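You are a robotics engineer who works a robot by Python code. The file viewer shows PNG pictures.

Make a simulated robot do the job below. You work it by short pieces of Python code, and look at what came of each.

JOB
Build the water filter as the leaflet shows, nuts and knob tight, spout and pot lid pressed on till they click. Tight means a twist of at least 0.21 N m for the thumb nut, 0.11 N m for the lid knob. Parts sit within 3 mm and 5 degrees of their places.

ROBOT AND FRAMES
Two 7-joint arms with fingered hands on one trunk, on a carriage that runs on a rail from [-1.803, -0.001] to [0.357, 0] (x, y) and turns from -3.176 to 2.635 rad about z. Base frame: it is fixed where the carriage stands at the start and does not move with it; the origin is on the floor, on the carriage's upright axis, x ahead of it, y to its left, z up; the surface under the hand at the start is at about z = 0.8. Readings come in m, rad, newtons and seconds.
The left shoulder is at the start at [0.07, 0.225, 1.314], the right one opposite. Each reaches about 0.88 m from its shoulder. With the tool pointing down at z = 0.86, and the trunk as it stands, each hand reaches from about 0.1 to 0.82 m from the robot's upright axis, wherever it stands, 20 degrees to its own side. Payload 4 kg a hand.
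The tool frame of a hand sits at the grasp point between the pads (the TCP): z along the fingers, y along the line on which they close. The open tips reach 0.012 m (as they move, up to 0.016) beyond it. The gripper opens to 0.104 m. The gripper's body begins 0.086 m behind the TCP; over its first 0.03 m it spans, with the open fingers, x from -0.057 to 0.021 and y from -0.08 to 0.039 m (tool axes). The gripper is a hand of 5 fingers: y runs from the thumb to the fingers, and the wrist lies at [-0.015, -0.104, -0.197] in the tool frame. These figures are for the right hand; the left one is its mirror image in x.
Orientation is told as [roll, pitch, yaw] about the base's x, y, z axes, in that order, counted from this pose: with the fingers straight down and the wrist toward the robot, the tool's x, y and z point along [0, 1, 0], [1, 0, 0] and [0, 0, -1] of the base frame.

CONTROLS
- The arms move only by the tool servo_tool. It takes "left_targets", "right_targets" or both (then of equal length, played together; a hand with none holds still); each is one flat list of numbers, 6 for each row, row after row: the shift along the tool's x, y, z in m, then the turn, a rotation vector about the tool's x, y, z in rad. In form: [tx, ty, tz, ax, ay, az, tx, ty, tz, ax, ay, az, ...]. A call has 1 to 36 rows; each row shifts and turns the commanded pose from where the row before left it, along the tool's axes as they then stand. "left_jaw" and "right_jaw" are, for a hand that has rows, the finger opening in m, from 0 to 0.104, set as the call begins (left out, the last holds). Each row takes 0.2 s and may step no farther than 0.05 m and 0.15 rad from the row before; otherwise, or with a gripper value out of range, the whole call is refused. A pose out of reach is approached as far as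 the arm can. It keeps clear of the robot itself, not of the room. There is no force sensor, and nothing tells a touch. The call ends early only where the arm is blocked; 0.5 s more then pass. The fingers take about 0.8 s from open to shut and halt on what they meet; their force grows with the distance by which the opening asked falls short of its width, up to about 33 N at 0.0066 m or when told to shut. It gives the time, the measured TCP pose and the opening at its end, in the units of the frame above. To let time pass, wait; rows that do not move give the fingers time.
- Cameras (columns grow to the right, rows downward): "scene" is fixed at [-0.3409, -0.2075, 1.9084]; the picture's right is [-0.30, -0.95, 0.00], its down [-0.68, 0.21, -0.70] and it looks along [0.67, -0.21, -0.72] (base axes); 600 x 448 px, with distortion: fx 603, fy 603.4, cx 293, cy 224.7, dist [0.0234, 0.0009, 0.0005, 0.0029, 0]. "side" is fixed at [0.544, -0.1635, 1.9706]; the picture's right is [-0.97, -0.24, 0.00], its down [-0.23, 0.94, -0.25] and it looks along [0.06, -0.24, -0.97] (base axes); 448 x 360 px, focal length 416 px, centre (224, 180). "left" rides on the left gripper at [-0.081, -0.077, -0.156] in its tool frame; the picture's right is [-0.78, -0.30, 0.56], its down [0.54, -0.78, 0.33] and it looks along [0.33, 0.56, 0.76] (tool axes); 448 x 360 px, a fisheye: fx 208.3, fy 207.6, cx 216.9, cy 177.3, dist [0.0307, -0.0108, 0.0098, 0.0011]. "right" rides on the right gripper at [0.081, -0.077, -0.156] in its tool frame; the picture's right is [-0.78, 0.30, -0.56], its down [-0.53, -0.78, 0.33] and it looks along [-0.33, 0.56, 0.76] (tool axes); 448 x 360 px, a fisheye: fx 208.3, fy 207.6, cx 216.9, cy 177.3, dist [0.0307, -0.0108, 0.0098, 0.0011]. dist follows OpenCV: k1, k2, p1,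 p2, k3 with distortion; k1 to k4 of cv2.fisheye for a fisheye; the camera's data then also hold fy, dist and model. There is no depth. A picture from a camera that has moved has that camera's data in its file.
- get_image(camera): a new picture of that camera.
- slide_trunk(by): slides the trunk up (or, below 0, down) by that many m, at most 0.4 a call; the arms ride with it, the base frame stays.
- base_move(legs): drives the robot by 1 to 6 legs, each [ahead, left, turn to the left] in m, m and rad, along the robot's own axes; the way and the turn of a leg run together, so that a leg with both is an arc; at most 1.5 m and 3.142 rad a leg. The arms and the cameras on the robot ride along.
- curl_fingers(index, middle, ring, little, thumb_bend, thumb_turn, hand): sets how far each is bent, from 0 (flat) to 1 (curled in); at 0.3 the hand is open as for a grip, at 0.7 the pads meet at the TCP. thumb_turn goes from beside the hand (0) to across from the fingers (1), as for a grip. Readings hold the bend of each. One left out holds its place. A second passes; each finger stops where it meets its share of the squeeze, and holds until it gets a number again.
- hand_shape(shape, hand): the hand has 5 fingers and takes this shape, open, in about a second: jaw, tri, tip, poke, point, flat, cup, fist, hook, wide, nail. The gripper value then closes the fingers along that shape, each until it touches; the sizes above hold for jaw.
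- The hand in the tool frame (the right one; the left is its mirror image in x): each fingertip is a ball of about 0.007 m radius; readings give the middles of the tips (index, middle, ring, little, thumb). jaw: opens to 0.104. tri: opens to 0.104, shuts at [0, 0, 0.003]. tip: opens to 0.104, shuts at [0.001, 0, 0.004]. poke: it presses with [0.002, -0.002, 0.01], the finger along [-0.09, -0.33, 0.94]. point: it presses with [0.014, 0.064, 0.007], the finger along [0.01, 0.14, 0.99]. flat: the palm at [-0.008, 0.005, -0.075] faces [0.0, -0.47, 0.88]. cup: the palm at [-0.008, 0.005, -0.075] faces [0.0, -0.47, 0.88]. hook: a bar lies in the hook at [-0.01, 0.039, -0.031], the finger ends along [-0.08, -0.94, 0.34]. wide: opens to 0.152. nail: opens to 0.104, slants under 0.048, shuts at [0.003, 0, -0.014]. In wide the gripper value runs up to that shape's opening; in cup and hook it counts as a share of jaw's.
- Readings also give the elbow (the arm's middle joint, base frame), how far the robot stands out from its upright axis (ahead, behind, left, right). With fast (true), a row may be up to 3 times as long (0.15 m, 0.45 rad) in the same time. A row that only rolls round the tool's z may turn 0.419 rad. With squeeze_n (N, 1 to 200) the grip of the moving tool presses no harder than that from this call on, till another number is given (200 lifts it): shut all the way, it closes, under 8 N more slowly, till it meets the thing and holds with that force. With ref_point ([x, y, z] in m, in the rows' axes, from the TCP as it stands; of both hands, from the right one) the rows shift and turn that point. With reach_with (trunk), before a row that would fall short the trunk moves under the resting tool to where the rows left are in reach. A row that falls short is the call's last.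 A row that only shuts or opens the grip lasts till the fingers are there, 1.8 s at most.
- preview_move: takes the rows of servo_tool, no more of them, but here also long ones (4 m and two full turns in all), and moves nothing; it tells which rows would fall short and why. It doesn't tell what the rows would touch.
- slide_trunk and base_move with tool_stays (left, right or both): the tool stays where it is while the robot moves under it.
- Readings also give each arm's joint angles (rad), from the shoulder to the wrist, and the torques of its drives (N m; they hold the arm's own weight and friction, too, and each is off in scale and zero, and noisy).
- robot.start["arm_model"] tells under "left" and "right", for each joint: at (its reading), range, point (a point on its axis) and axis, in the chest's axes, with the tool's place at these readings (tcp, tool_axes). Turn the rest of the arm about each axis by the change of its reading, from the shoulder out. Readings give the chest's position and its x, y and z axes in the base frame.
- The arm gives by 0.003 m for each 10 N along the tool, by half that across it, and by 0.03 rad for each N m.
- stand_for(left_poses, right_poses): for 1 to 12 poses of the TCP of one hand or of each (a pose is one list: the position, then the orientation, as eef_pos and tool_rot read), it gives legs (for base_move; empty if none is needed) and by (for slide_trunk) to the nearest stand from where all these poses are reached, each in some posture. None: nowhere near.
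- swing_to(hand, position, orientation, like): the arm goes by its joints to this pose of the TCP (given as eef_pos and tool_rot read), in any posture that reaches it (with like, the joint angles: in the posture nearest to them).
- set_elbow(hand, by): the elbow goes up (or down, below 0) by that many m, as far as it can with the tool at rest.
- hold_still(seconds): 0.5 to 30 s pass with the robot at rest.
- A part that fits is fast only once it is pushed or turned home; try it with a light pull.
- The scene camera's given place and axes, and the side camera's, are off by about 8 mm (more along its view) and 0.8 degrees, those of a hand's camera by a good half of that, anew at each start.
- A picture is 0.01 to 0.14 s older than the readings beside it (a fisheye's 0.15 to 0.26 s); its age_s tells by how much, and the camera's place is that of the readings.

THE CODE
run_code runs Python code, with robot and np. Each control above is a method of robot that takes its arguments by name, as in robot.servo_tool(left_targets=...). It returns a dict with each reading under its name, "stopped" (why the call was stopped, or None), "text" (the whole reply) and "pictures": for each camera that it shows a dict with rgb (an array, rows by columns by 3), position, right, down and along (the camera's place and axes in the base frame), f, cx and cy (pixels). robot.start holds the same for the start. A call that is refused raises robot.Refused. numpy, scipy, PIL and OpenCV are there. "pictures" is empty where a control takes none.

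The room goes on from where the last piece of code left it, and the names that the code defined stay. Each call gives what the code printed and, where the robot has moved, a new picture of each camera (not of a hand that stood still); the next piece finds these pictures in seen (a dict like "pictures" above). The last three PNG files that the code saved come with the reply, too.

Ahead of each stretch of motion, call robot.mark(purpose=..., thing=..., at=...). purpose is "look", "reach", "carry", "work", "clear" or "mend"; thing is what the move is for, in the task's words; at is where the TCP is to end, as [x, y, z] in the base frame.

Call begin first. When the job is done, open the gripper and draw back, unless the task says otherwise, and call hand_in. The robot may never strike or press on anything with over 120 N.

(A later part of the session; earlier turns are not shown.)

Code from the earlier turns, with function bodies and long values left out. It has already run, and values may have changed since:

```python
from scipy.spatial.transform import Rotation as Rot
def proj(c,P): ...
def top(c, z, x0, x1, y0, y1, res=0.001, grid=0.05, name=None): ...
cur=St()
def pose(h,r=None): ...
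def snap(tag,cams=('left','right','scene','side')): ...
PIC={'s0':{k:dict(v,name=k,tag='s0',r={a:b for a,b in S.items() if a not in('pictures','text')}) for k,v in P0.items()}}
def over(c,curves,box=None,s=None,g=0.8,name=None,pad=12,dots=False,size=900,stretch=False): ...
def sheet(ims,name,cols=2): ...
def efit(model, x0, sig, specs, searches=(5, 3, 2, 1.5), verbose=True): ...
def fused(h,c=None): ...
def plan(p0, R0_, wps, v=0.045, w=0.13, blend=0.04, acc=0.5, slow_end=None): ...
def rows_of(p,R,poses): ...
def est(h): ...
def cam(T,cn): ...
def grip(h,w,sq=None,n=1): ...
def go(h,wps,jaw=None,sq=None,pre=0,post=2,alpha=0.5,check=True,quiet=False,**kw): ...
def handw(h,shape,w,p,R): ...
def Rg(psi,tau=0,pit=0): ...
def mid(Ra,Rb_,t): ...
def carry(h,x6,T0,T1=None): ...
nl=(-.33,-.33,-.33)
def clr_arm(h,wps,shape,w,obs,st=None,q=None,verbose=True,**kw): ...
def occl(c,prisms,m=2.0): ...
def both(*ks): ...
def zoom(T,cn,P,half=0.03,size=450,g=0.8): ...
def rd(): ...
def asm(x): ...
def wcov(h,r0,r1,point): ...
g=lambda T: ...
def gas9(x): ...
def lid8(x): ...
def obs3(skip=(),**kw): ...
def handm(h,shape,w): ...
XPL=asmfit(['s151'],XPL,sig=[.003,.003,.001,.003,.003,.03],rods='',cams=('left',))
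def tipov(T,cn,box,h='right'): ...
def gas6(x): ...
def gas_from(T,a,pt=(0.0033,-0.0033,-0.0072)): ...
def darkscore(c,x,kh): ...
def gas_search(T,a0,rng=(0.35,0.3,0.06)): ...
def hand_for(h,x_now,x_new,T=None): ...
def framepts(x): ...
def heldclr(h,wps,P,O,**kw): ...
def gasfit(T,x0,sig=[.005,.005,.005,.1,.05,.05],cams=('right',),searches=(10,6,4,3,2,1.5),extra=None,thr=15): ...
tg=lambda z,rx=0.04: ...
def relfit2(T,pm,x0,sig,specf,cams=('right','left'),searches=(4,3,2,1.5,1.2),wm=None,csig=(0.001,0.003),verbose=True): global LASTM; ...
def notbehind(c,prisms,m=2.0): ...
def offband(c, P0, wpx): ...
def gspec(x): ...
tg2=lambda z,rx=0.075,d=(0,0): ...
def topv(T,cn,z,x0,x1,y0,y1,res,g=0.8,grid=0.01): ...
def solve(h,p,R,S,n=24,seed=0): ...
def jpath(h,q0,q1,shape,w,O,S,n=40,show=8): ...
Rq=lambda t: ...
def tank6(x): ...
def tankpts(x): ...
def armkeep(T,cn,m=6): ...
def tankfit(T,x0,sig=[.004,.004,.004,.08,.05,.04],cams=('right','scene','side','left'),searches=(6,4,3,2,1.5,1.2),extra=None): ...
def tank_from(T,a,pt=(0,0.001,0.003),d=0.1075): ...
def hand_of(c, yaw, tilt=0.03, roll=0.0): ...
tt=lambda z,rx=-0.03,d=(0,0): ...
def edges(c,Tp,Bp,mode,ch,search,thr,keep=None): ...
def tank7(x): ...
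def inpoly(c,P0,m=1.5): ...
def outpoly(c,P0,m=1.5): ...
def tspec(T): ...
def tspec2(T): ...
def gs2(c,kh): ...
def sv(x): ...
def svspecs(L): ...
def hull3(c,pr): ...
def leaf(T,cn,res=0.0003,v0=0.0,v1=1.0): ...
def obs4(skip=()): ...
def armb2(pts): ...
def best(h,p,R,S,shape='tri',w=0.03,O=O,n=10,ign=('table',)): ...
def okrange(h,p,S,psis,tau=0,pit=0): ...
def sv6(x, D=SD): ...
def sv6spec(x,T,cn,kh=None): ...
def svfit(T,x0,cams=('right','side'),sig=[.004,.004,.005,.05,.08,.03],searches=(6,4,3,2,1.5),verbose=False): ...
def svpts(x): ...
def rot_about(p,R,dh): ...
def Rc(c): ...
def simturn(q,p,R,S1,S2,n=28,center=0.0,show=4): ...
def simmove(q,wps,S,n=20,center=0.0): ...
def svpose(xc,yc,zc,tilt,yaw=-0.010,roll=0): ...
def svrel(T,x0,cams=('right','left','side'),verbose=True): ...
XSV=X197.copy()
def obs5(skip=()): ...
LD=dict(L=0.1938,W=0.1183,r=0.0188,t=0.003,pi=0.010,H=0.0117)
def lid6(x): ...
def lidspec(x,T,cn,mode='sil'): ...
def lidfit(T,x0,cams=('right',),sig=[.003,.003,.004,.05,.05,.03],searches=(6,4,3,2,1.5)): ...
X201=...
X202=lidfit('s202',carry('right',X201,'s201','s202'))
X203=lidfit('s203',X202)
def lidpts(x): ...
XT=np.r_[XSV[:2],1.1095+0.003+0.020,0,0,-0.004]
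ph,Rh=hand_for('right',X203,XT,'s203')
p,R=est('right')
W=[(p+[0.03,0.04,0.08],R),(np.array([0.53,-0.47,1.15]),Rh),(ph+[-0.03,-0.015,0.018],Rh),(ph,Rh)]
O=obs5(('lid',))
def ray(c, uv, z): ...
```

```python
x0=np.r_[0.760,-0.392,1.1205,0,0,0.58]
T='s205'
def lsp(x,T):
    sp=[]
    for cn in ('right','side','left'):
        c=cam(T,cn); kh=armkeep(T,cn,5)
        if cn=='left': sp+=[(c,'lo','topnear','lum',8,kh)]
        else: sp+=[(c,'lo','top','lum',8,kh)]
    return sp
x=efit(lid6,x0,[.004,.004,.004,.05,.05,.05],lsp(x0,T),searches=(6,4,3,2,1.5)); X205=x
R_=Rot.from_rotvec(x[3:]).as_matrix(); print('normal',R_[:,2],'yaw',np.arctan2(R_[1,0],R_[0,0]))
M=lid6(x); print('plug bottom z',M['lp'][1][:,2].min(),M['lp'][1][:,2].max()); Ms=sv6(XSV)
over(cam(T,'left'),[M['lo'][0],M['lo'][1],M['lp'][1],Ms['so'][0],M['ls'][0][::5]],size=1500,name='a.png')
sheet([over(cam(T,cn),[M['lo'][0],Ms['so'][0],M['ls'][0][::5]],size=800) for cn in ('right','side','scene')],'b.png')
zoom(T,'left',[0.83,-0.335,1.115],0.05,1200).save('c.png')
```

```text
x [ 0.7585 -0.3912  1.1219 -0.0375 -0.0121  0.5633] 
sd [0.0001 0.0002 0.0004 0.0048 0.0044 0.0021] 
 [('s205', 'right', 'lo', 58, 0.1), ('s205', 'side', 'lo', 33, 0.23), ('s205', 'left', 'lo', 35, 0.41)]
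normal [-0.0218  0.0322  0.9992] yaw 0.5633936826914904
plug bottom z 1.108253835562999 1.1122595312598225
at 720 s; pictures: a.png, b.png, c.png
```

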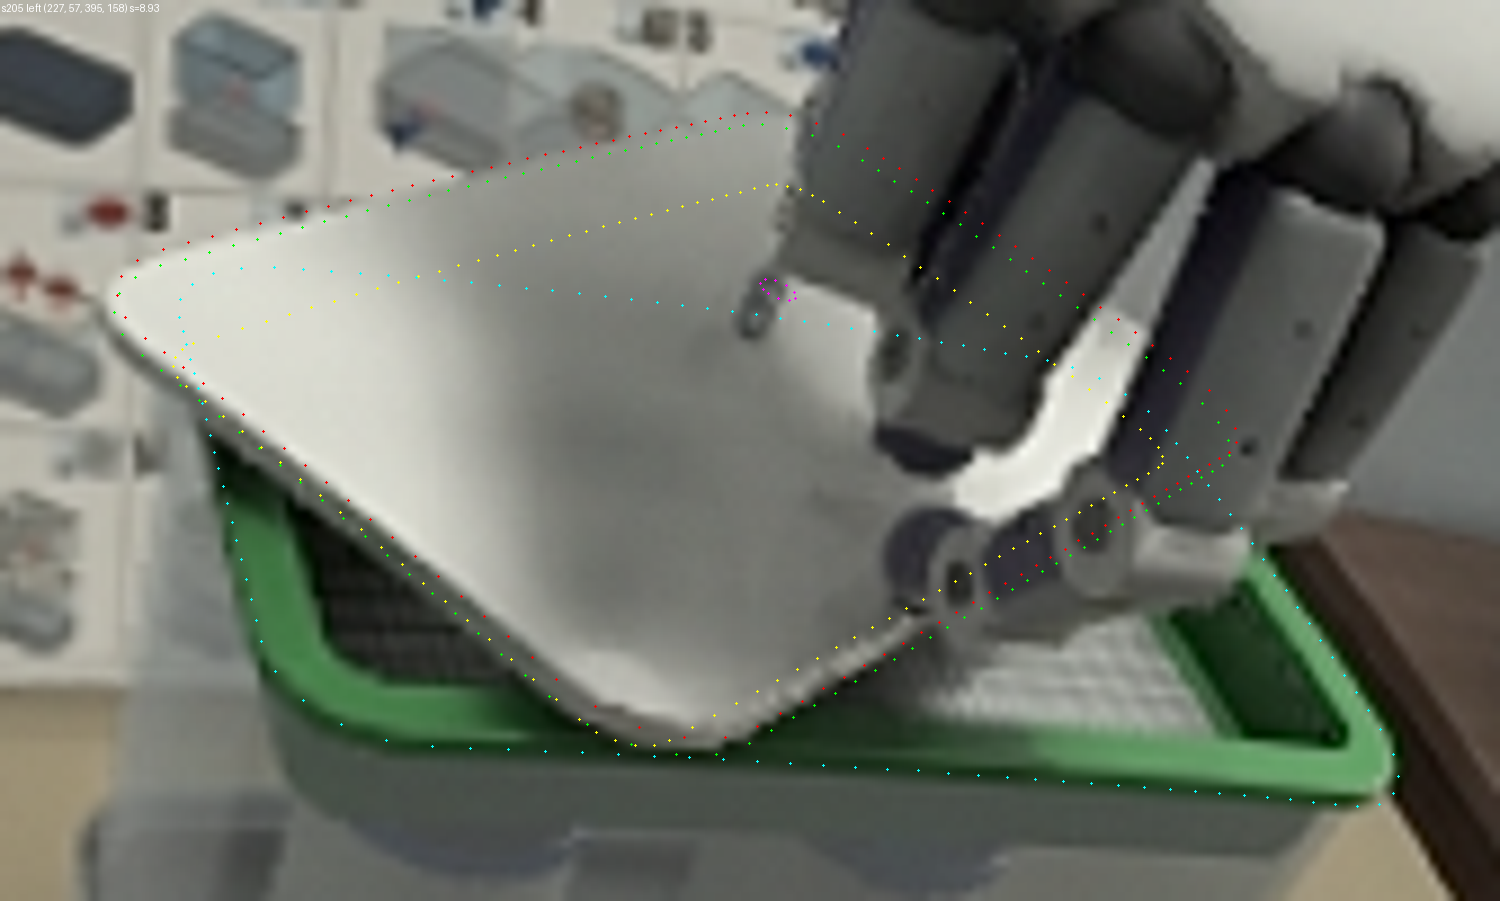

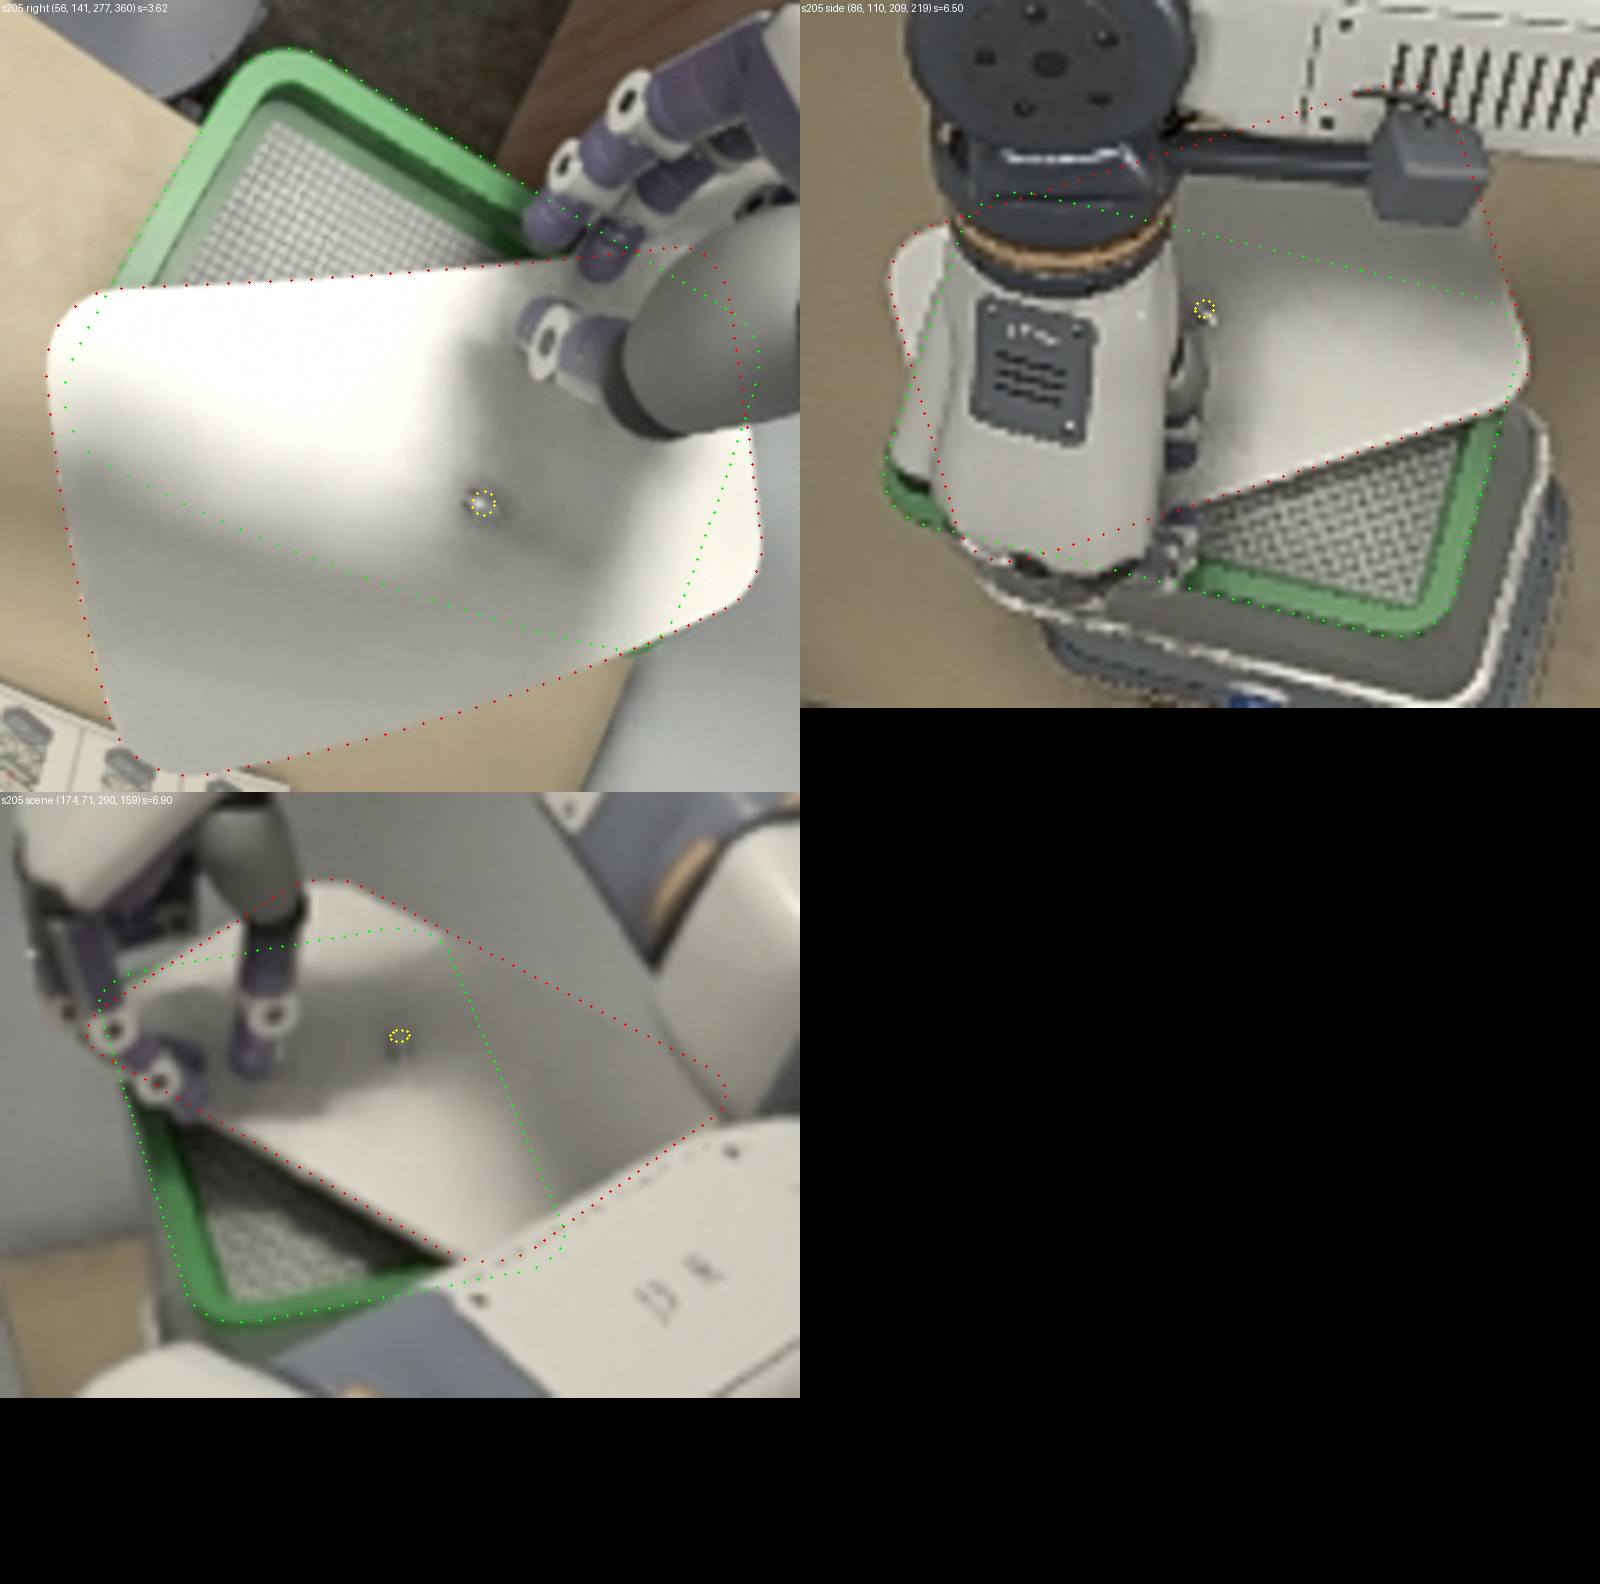

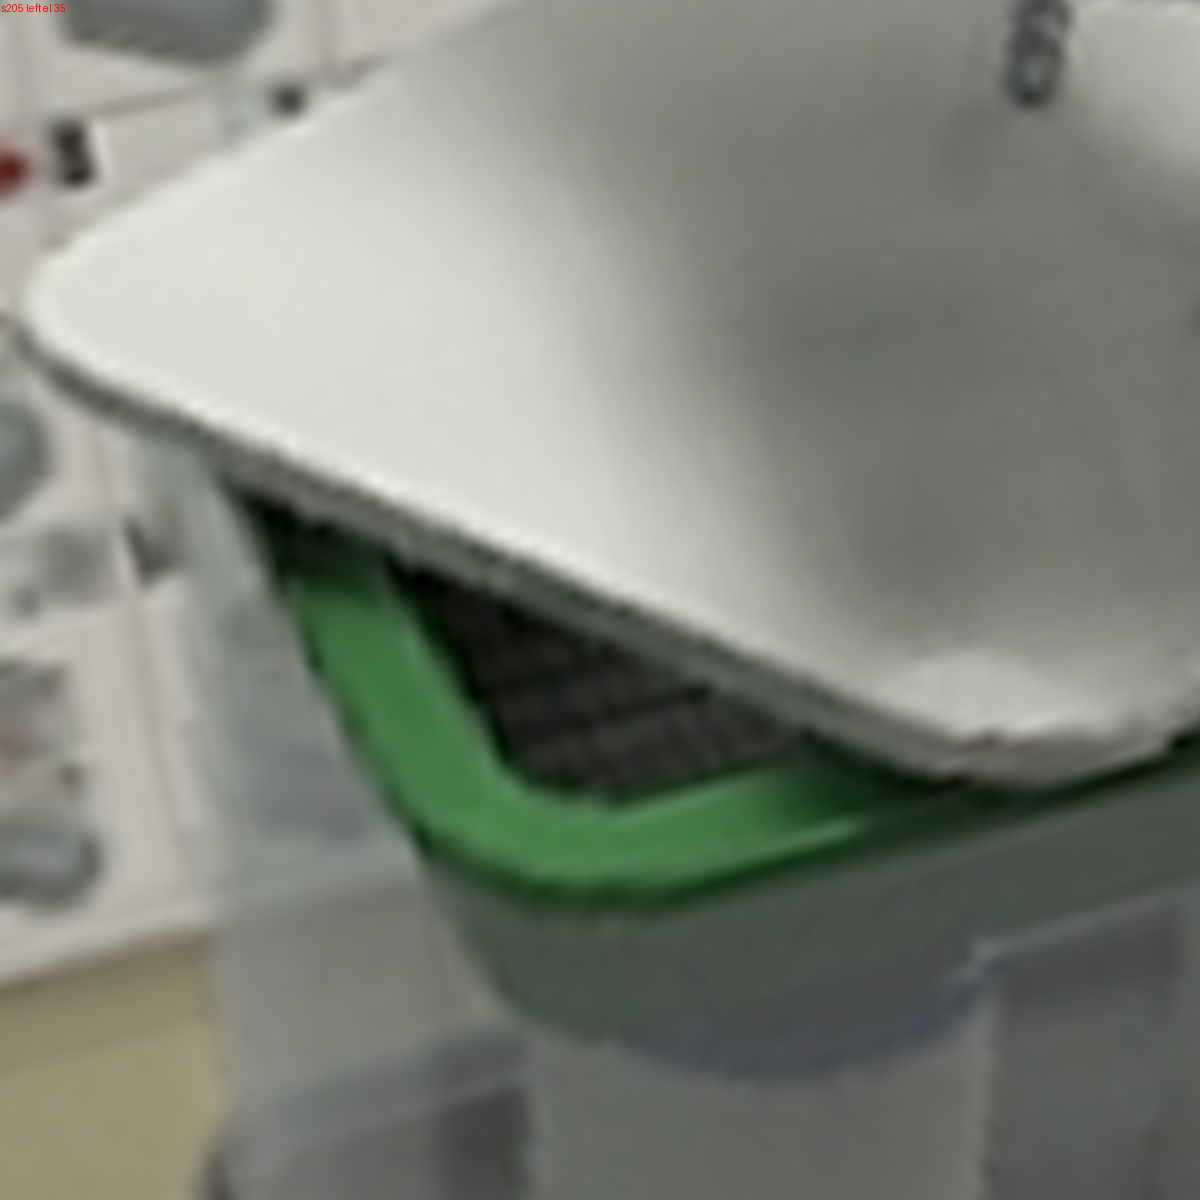

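```python
LD['t']=0.004
WM2={**asm(XPL),**sv6(XSV)}
def lidrel(T,x0,cams=('right','left','side'),verbose=True,sig=[.003,.003,.003,.04,.04,.03],svmode='sil'):
    x=np.array(x0)
    def f(c,kh):
        cn=c['name']; kh=armkeep(T,cn,5); Mk=lid6(x); free=both(kh,outpoly(c,hull3(c,Mk['lo']),2.5))
        sp=[('lo','top','lum',8,kh),('so','sil','gn',10,both(free,outpoly(c,hull3(c,WM2['sk']),1.0))),('si','topfar',nl,4,free)]
        if cn!='right': sp+=[('wo','top','lum',8,both(free,outpoly(c,hull3(c,WM2['so']),2),occl(c,[WM2[k] for k in('sA','sB','kA','kB')],1.5)))]
        if cn=='left': sp+=[('ls','sil',nl,8,armkeep(T,cn,0))]
        return sp
    for k in range(2): x=relfit2(T,lid6,x,sig,f,cams=cams,searches=(4,3,2,1.5) if k==0 else (2,1.5),wm=WM2,verbose=verbose and k==1)
    R_=Rot.from_rotvec(x[3:]).as_matrix(); print(T,np.round(x[:3],4),'normal',np.round(R_[:,2],3),'yaw %.3f'%np.arctan2(R_[1,0],R_[0,0]),'rel sieve mm',np.round(1000*(x[:3]-XSV[:3]),1))
    return x
X205r=lidrel('s205',X205)
sheet([over(cam('s205',cn),[LASTM[k+'@'+cn][i] for k,i in (('lo',0),('so',0),('ls',0))],size=950) for cn in ('left','right')],'a.png')
yw=0.568; n_=np.array([-np.sin(yw),np.cos(yw),0])
PG=X205r[:3]+0.0287*n_+[0,0,0.0057]; RG=Rg(np.pi/2+yw,0,0.14)
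p,R=est('right'); print(PG); print(robot.preview_move(right_targets=rows_of(p,R,plan(p,R,[(PG+[0,0,0.016],RG),(PG,RG)])))['text'][:300])
q=clr_arm('right',[(PG+[0,0,0.016],RG),(PG,RG)],'tri',0.072,obs5(('lid',)))
print('to left hand',min(np.linalg.norm(a[:3]-b[:3])-a[3]-b[3] for a in handw('right','tri',0.072,PG,RG) for b in handw('left','tip',0.024,*pose('left'))))
```

```text
x [ 0.7596 -0.3898  1.123  -0.0044  0.0025  0.5644 -0.0008 -0.0009  0.0005 -0.0018 -0.0007 -0.0014 -0.0002 -0.0008 -0.0002 -0.0011  0.001   0.0018 -0.0003  0.0001  0.0001  0.0005  0.0007 -0.0007] 
sd [0.0002 0.0003 0.0004 0.0052 0.0037 0.0033 0.0005 0.0005 0.0005 0.0024 0.0024 0.0025 0.0006 0.0007 0.0007 0.002  0.0018 0.002  0.0009 0.0009 0.0009 0.0011 0.0011 0.0023] 
 [('s205', 'right', 'lo@right', 61, 0.16), ('s205', 'right', 'so@right', 22, 1.68), ('s205', 'right', 'si@right', 31, 0.13), ('s205', 'left', 'lo@left', 58, 0.11), ('s205', 'left', 'so@left', 11, 1.67), ('s205', 'left', 'si@left', 7, 0.12), ('s205', 'left', 'wo@left', 60, 0.2), ('s205', 'left', 'ls@left', 33, 0.12), ('s205', 'side', 'lo@side', 34, 0.07), ('s205', 'side', 'so@side', 33, 0.14), ('s205', 'side', 'si@side', 0, None), ('s205', 'side', 'wo@side', 62, 0.11)]
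s205 [ 0.7596 -0.3898  1.123 ] normal [0.001 0.005 1.   ] yaw 0.564 rel sieve mm [  5.  -26.5  13.4]
[ 0.7441 -0.3656  1.1287]
every row is in reach
right fingertips at the last pose, as now bent (base frame): [[0.732, -0.362, 1.123], [0.748, -0.354, 1.123], [0.765, -0.351, 1.185], [0.775, -0.345, 1.191], [0.75, -0.374, 1.127]]
right ikerr 0.000 qend [ 1.46  0.15 -1.39  1.11  1.89 -1.84 -1.85] q6 max 1.85 q4 max 1.30 elb [ 0.48 -0.46  1.31] {'utank': (0.014, 17, array([ 0.744, -0.366,  1.129])), 'top': (0.009, 17, array([ 0.744, -0.366,  1.129]))}
to left hand 0.14951825275652025
at 720 s; pictures: scene, side, a.png
```

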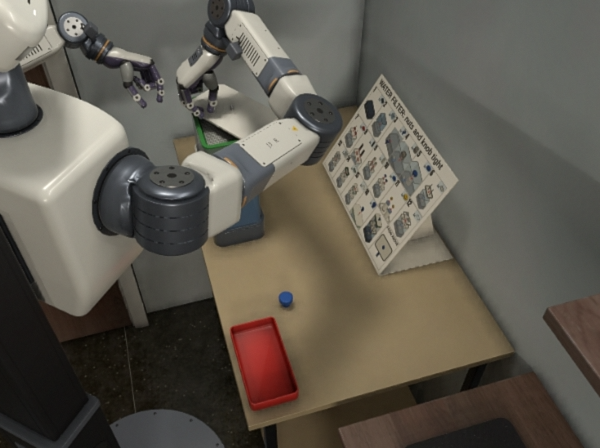

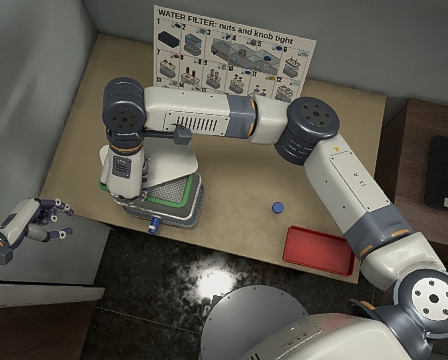

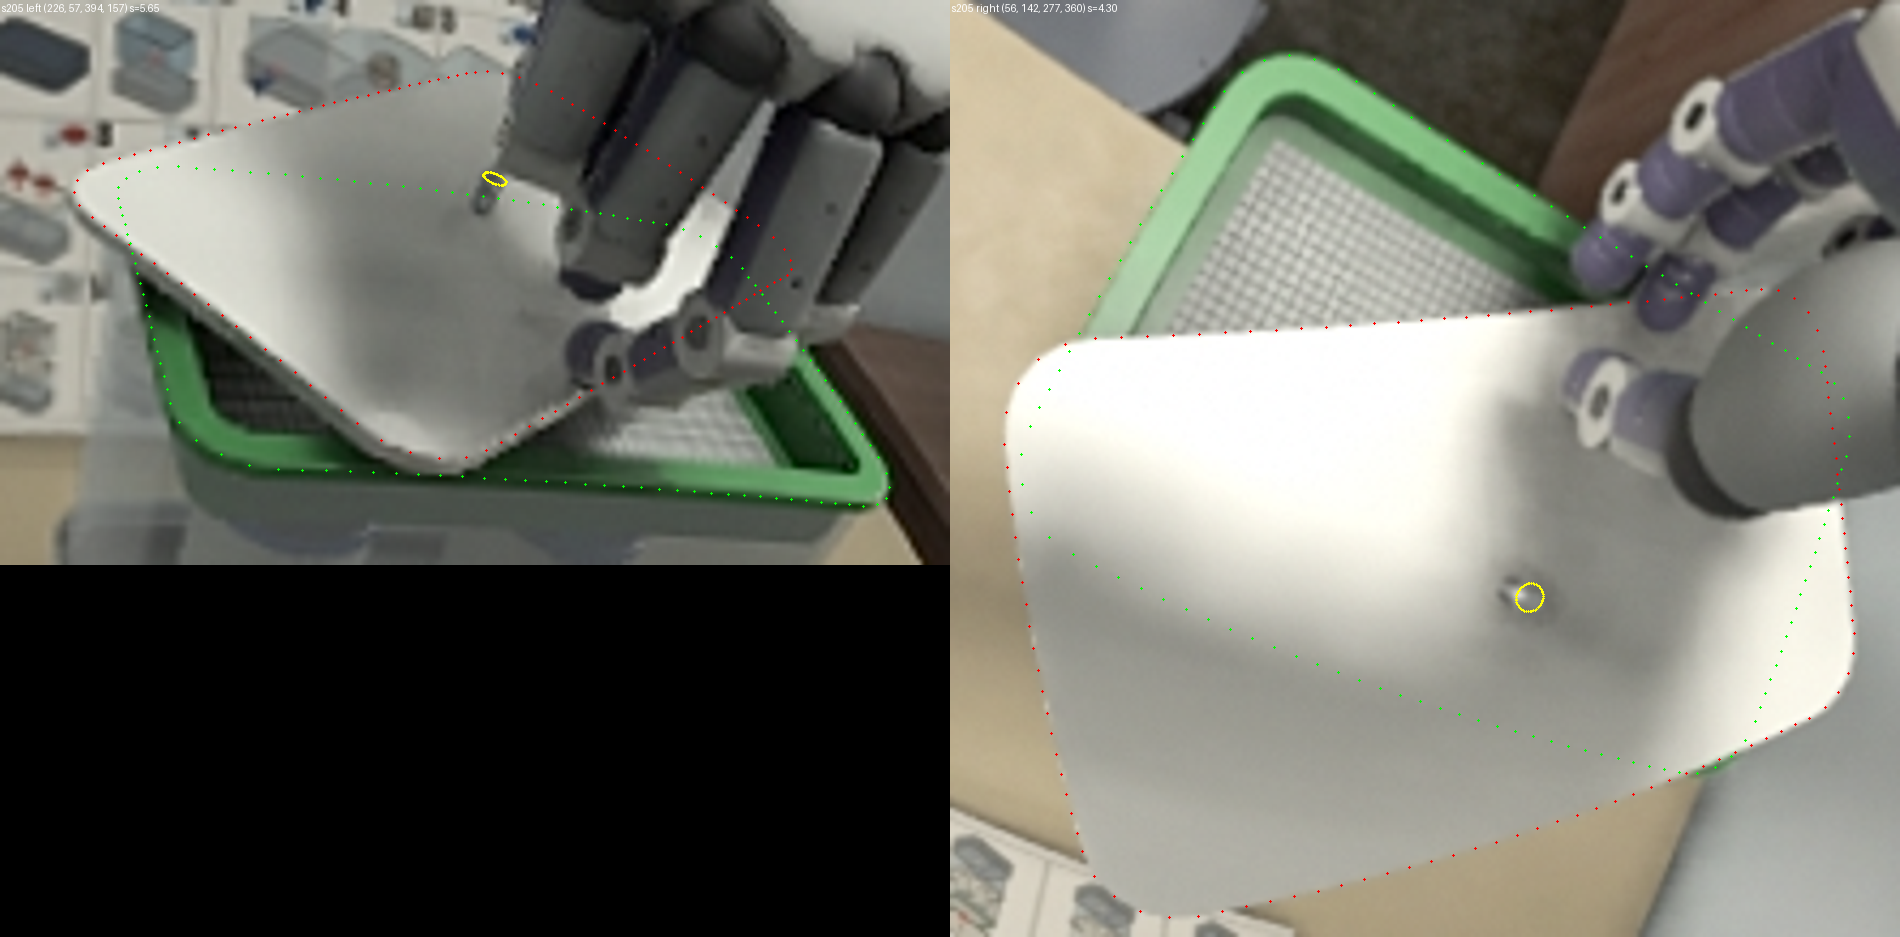

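```python
robot.mark(purpose='mend',thing='lid',at=[float(a) for a in PG])
p,R=est('right')
go('right',[(p+[0,-0.004,0.009],mid(R,RG,0.15)),(PG+[0,0,0.014],RG)],jaw=0.072,post=3,alpha=0.5,v=0.03,w=0.12,blend=0.01)
snap('s206'); X206=lidfit('s206',X205r,sig=[.003,.003,.003,.01,.01,.02])
X206r=lidrel('s206',X205r,verbose=False)
sheet([zoom('s206',cn,[0.755,-0.375,1.125],0.10,800) for cn in ('left','right')],'a.png')
```

```text
right 9 rows; at [ 0.7445 -0.3662  1.1421] err mm [ 0.4 -0.6 -0.6] rot [ 0.  4. -2.] w 0.07 q [1.513, 0.145, -1.443, 1.098, 1.951, -1.82, -1.861] elb [0.4808, -0.4639, 1.3281] tq [19.47, -1.09, 7.01, 0.93, 0.52, -0.11, 0.26]
s206 [ 0.7604 -0.3916  1.1235 -0.0019  0.0045  0.5626] stud top [ 0.0002 -0.0285  0.0126] edge top [-0.      0.0315  0.0144] [[0.0086, 0.0431, 0.0038], [-0.0085, 0.0426, 0.0034], [-0.0002, -0.0443, 0.0032]] 0.07
s206 [ 0.7595 -0.39    1.1228] normal [0.005 0.005 1.   ] yaw 0.565 rel sieve mm [  4.9 -26.6  13.2]
at 722 s; pictures: scene, right, side, a.png
```

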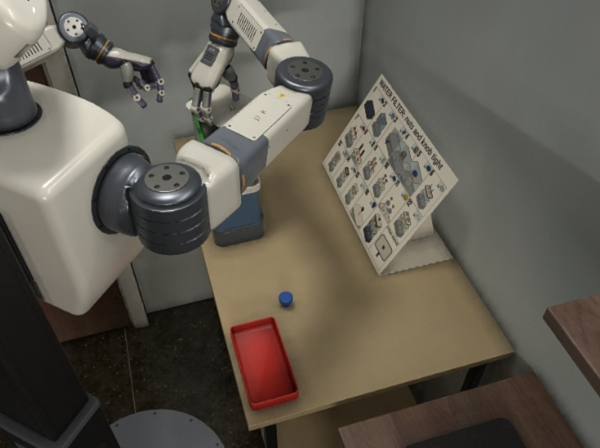

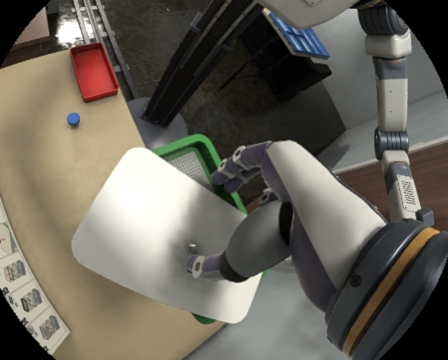

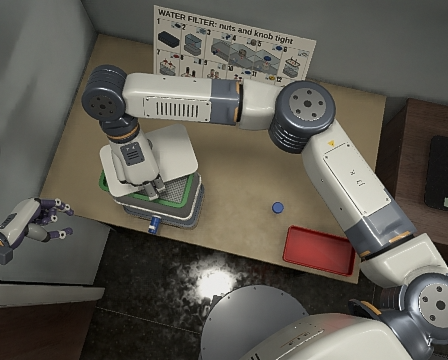

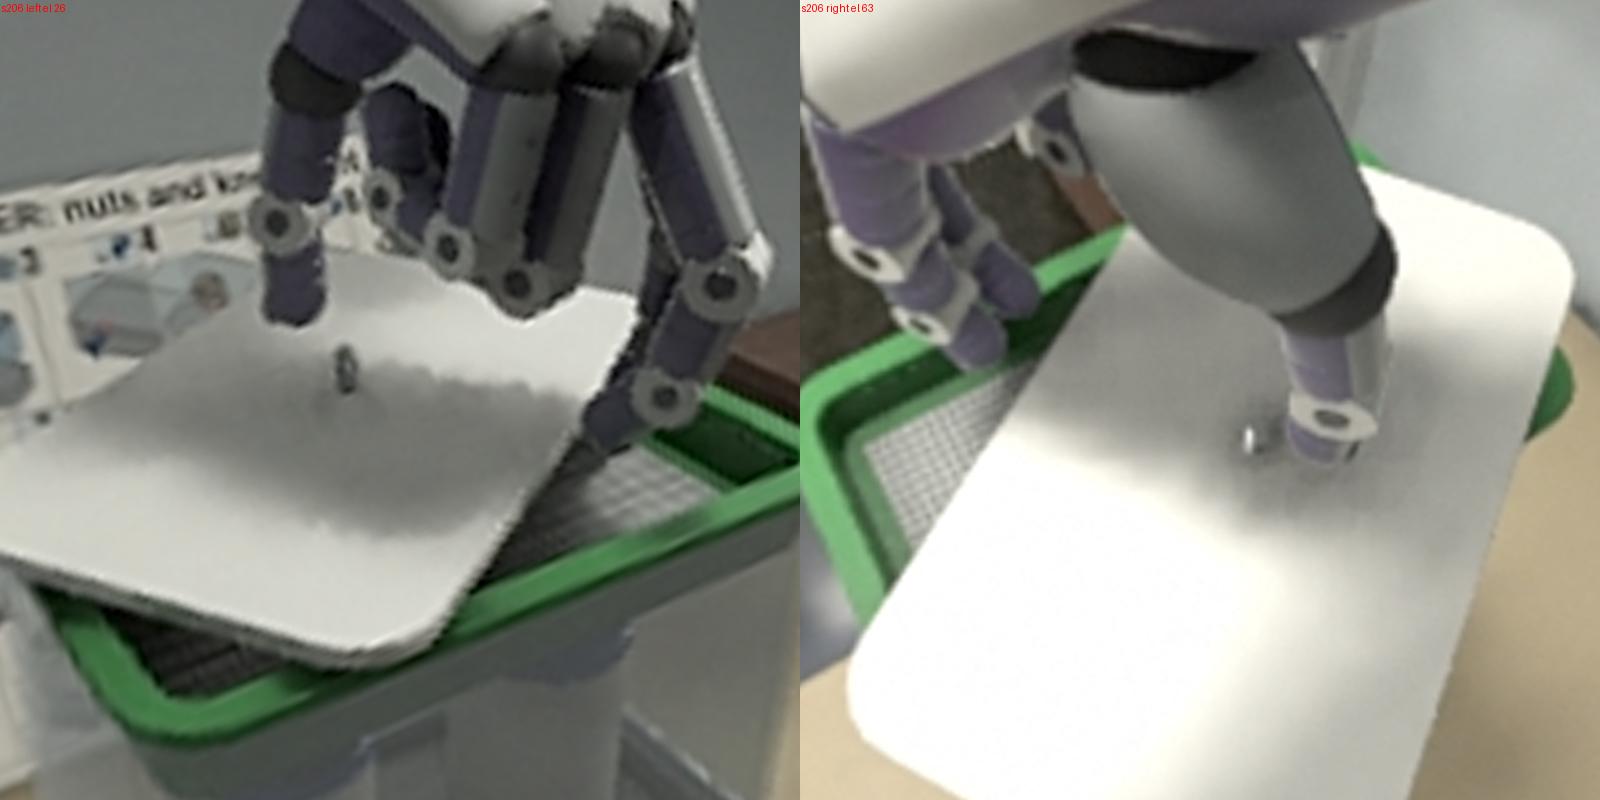

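```python
p,R=est('right'); pm,Rm=fused('right',PIC['s206']['right'])
go('right',[(pm+Rm@[-0.0004,0.001,0.0131],R)],post=3,alpha=0,v=0.007)
snap('s207',('right','left')); X207=lidfit('s207',X206,sig=[.003,.003,.003,.01,.01,.02])
p,R=fused('right',PIC['s207']['right']); st=(X207[:3]+[0,0,0.01]-p)@R
if -0.0005<st[0]<0.0018 and st[2]<0.0008:
    grip('right',0.055,sq=8,n=4); snap('s208'); X208=lidfit('s208',X207)
    sheet([zoom('s208',cn,[0.755,-0.375,1.125],0.07,800) for cn in ('left','right')],'a.png')
```

```text
right 6 rows; at [ 0.7448 -0.3665  1.1289] err mm [-0.5  0.3 -0. ] rot [ 1.  2. -2.] w 0.07 q [1.492, 0.141, -1.45, 1.093, 1.934, -1.806, -1.871] elb [0.4833, -0.465, 1.3184] tq [19.11, -1.31, 7.18, 0.85, 0.62, -0.17, 0.22]
s207 [ 0.7596 -0.3921  1.1236  0.001   0.0036  0.5626] stud top [ 0.0012 -0.03   -0.0005] edge top [0.001  0.03   0.0011] [[0.0086, 0.0431, 0.0038], [-0.0085, 0.0426, 0.0034], [-0.0002, -0.0443, 0.0032]] 0.07
right grip w 0.0579 tips [[0.0089, 0.0372, 0.0034], [-0.0081, 0.037, 0.0042], [-0.0251, -0.0074, -0.0627], [-0.0366, -0.008, -0.0676], [-0.0005, -0.0362, 0.0025]] bend [0.47, 0.47, 1.0, 1.0, 0.49, 1.0] pos [0.7454, -0.3654, 1.129] None
s208 [ 0.7584 -0.3918  1.1236  0.0036  0.002   0.5564] stud top [ 0.0021 -0.0291 -0.0007] edge top [0.0015 0.0309 0.001 ] [[0.0089, 0.0372, 0.0034], [-0.0081, 0.037, 0.0042], [-0.0005, -0.0362, 0.0025]] 0.0579
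at 725 s; pictures: scene, right, side, a.png
```

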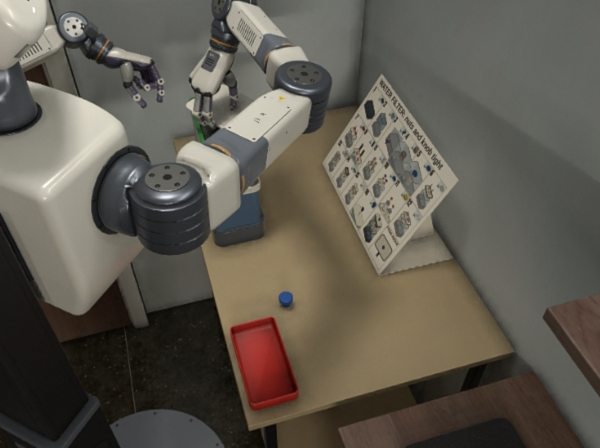

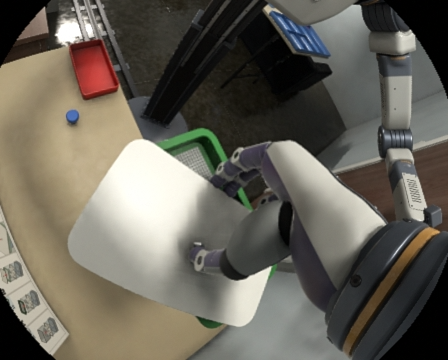

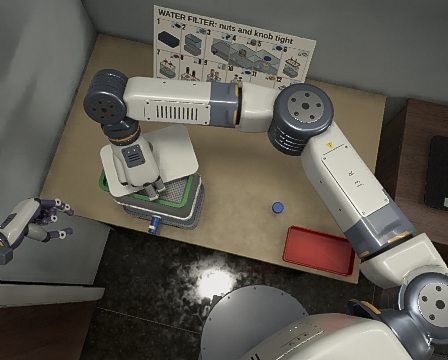

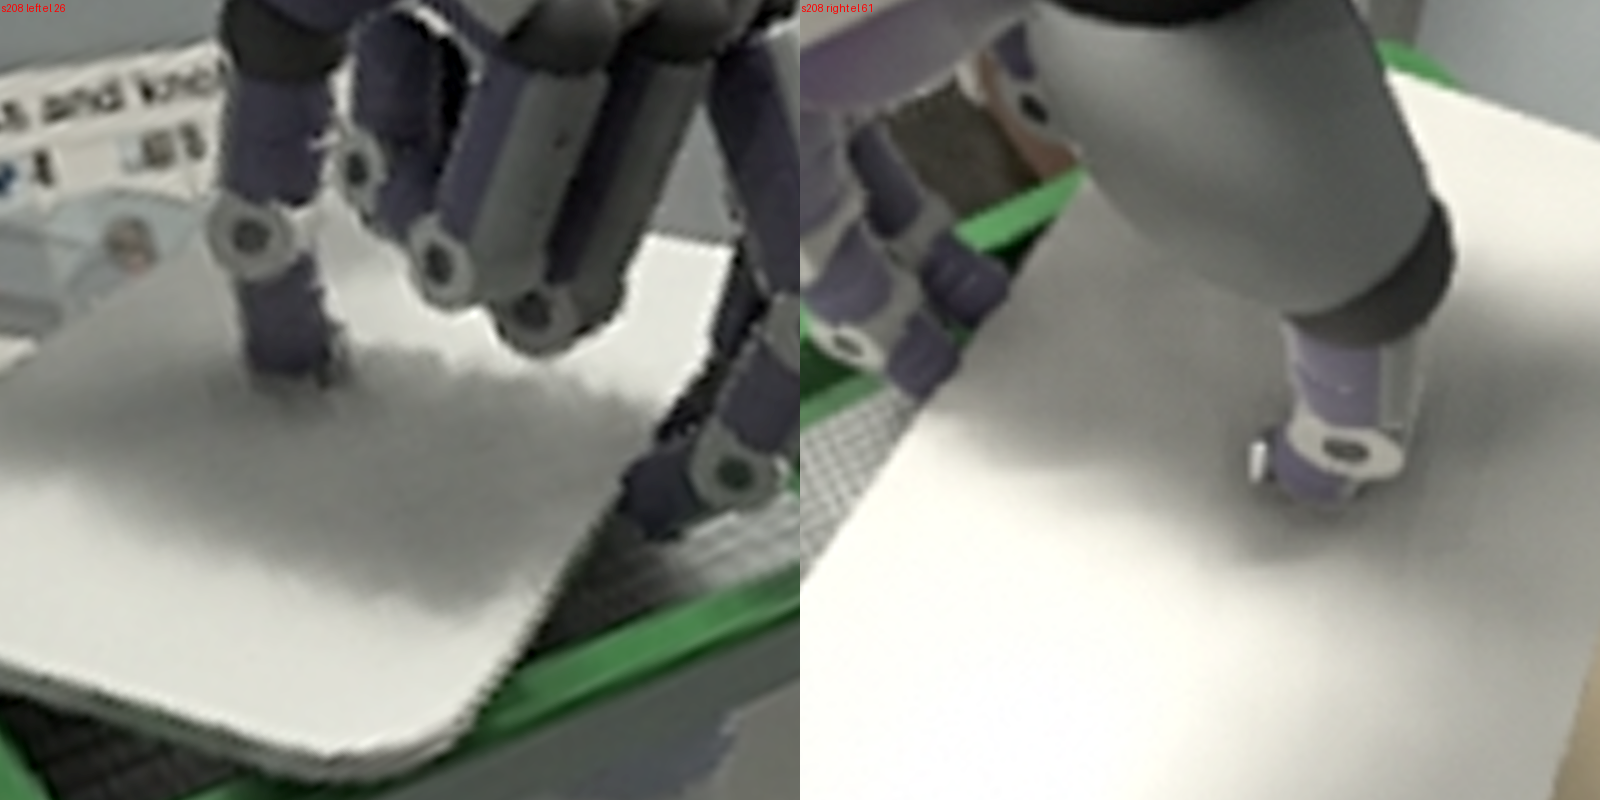

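```python
X208r=lidrel('s208',X208,verbose=False)
XT=np.r_[XSV[:2],X208r[2]+0.003,0,0,-0.003]
x_=X208r.copy(); x_[3:5]=0
ph,Rh=hand_for('right',x_,XT,'s208'); p,R=est('right')
# turn about the stud, not about the TCP
W=[(p+[0,0,0.003],R)]
for t in (0.33,0.66,1.0):
    xt=x_+(XT-x_)*t; xt[2]=XT[2]; W.append(hand_for('right',x_,xt,'s208'))
go('right',W,post=3,alpha=0,v=0.012,w=0.07,blend=0.003,acc=0.25)
snap('s209'); X209=lidfit('s209',carry('right',X208,'s208','s209'))
X209r=lidrel('s209',X209,verbose=True)
sheet([zoom('s209',cn,[0.7545,-0.3635,1.12],0.12,800) for cn in ('left','right')],'a.png')
```

```text
s208 [ 0.7584 -0.3896  1.1228] normal [0.002 0.008 1.   ] yaw 0.558 rel sieve mm [  3.8 -26.3  13.3]
right 15 rows; at [ 0.7551 -0.3364  1.1314] err mm [-0.7  0.3 -0.5] rot [-1. -2.  5.] w 0.0579 q [1.491, 0.227, -1.445, 1.271, 1.951, -1.51, -1.293] elb [0.4567, -0.4833, 1.3178] tq [18.93, -0.68, 8.48, 0.78, 0.65, 0.19, 0.19]
s209 [ 0.7527 -0.3654  1.1262 -0.003  -0.0242 -0.0099] stud top [ 0.003  -0.0293 -0.0007] edge top [0.0015 0.0307 0.0011] [[0.0077, 0.0363, 0.0041], [-0.0081, 0.037, 0.0042], [0.0011, -0.0354, 0.003]] 0.0579
x [ 0.7532 -0.3637  1.1252 -0.0128 -0.0231 -0.0104 -0.0003 -0.0013  0.0011 -0.0011  0.0009 -0.0001 -0.0001 -0.0008 -0.0002 -0.0021 -0.0004  0.0004 -0.0002  0.0002  0.0001  0.0004  0.0009  0.    ] 
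sd [0.0003 0.0004 0.0005 0.0046 0.0032 0.003  0.0005 0.0006 0.0005 0.0026 0.0024 0.0026 0.0006 0.0007 0.0007 0.002  0.002  0.002  0.0009 0.0009 0.0009 0.0011 0.0011 0.0026] 
 [('s209', 'right', 'lo@right', 72, 0.1), ('s209', 'right', 'so@right', 0, None), ('s209', 'right', 'si@right', 0, None), ('s209', 'left', 'lo@left', 59, 0.14), ('s209', 'left', 'so@left', 9, 0.13), ('s209', 'left', 'si@left', 0, None), ('s209', 'left', 'wo@left', 48, 0.08), ('s209', 'left', 'ls@left', 5, 0.18), ('s209', 'side', 'lo@side', 53, 0.07), ('s209', 'side', 'so@side', 0, None), ('s209', 'side', 'si@side', 0, None), ('s209', 'side', 'wo@side', 51, 0.1)]
s209 [ 0.7532 -0.3637  1.1252] normal [-0.023  0.013  1.   ] yaw -0.010 rel sieve mm [-1.4 -0.4 15.7]
at 728 s; pictures: scene, right, side, a.png
```

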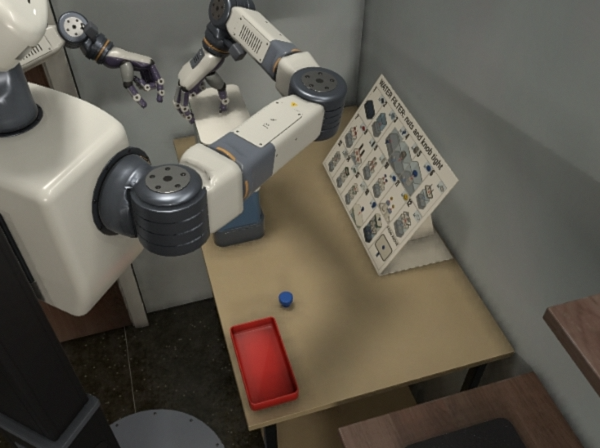

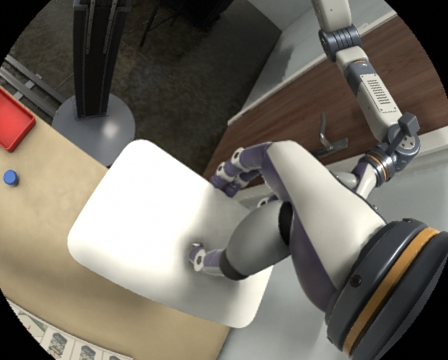

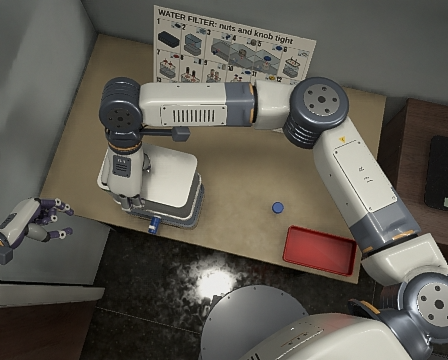

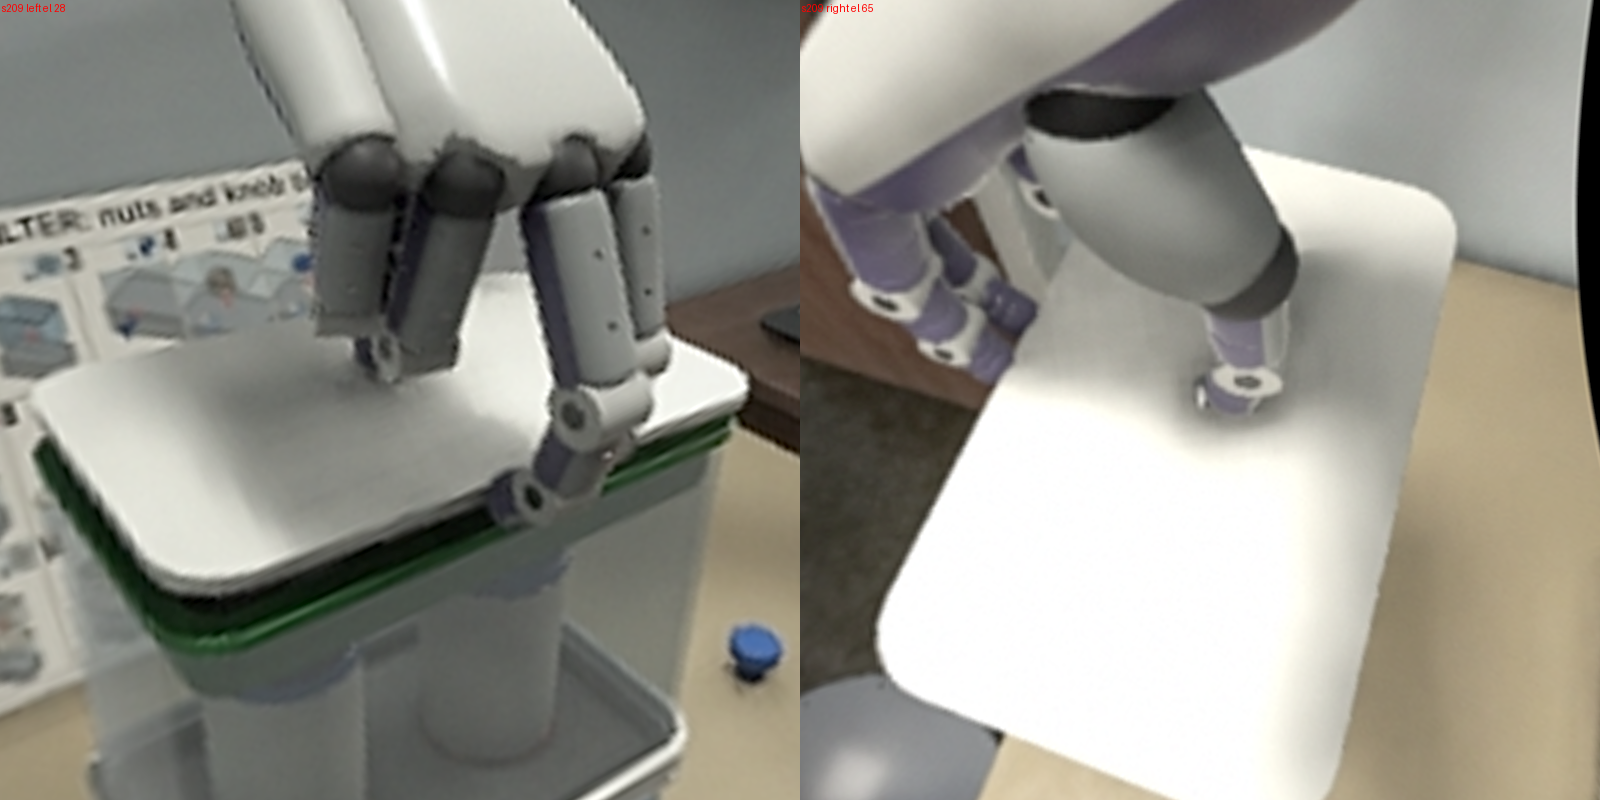

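```python
def both_fit(T,xl,xs,cams=('right','left','side')):
    def pm(x): return {**lid6(x[:6]),**sv6(np.r_[x[6:9],0,0,x[9]])}
    W0=asm(XPL); x=np.r_[xl,xs[:3],xs[5]]
    def f(c,kh):
        cn=c['name']; kh=armkeep(T,cn,5); Mk=pm(x); free=both(kh,outpoly(c,hull3(c,Mk['lo']),2.5))
        sp=[('lo','top','lum',8,kh),('so','sil','gn',10,both(free,outpoly(c,hull3(c,Mk['sk']),0.3))),('si','topfar',nl,4,free)]
        if cn!='right': sp+=[('wo','top','lum',8,both(free,outpoly(c,hull3(c,Mk['so']),2),occl(c,[W0[k] for k in('sA','sB','kA','kB')],1.5)))]
        return sp
    for k in range(2): x=relfit2(T,pm,x,[.003,.003,.003,.03,.03,.03,.002,.002,.001,.015],f,cams=cams,searches=(4,3,2,1.5) if k==0 else (2,1.5),wm=W0,verbose=False)
    print(T,'lid',np.round(x[:6],4),'sieve',np.round(x[6:],4)); return x
for T,xl in (('s205',X205r),('s206',X206r),('s208',X208r),('s209',X209r)):
    xb=both_fit(T,xl,XSV)
    if T=='s206': sheet([over(cam(T,cn),[LASTM[k+'@'+cn][i] for k,i in (('lo',0),('so',0),('so',1),('si',0))],size=950) for cn in ('left','right')],'a.png')
sheet([over(cam(T,cn),[LASTM[k+'@'+cn][i] for k,i in (('lo',0),('so',0),('so',1))],size=1500) for cn in ('left',)],'b.png')
```

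```text
s205 lid [ 0.7591 -0.3896  1.1228 -0.0117  0.0015  0.567 ] sieve [ 0.7542 -0.363   1.1093  0.0038]
s206 lid [ 0.7595 -0.3897  1.1229 -0.0066  0.0058  0.5647] sieve [ 0.7547 -0.3631  1.1099  0.0013]
s208 lid [ 0.7582 -0.3895  1.1229 -0.0085  0.0044  0.5571] sieve [ 0.7544 -0.3633  1.1098 -0.0001]
s209 lid [ 0.7531 -0.3637  1.1253 -0.0121 -0.0233 -0.0103] sieve [ 0.7541 -0.3641  1.1096  0.0014]
at 728 s; pictures: a.png, b.png
```

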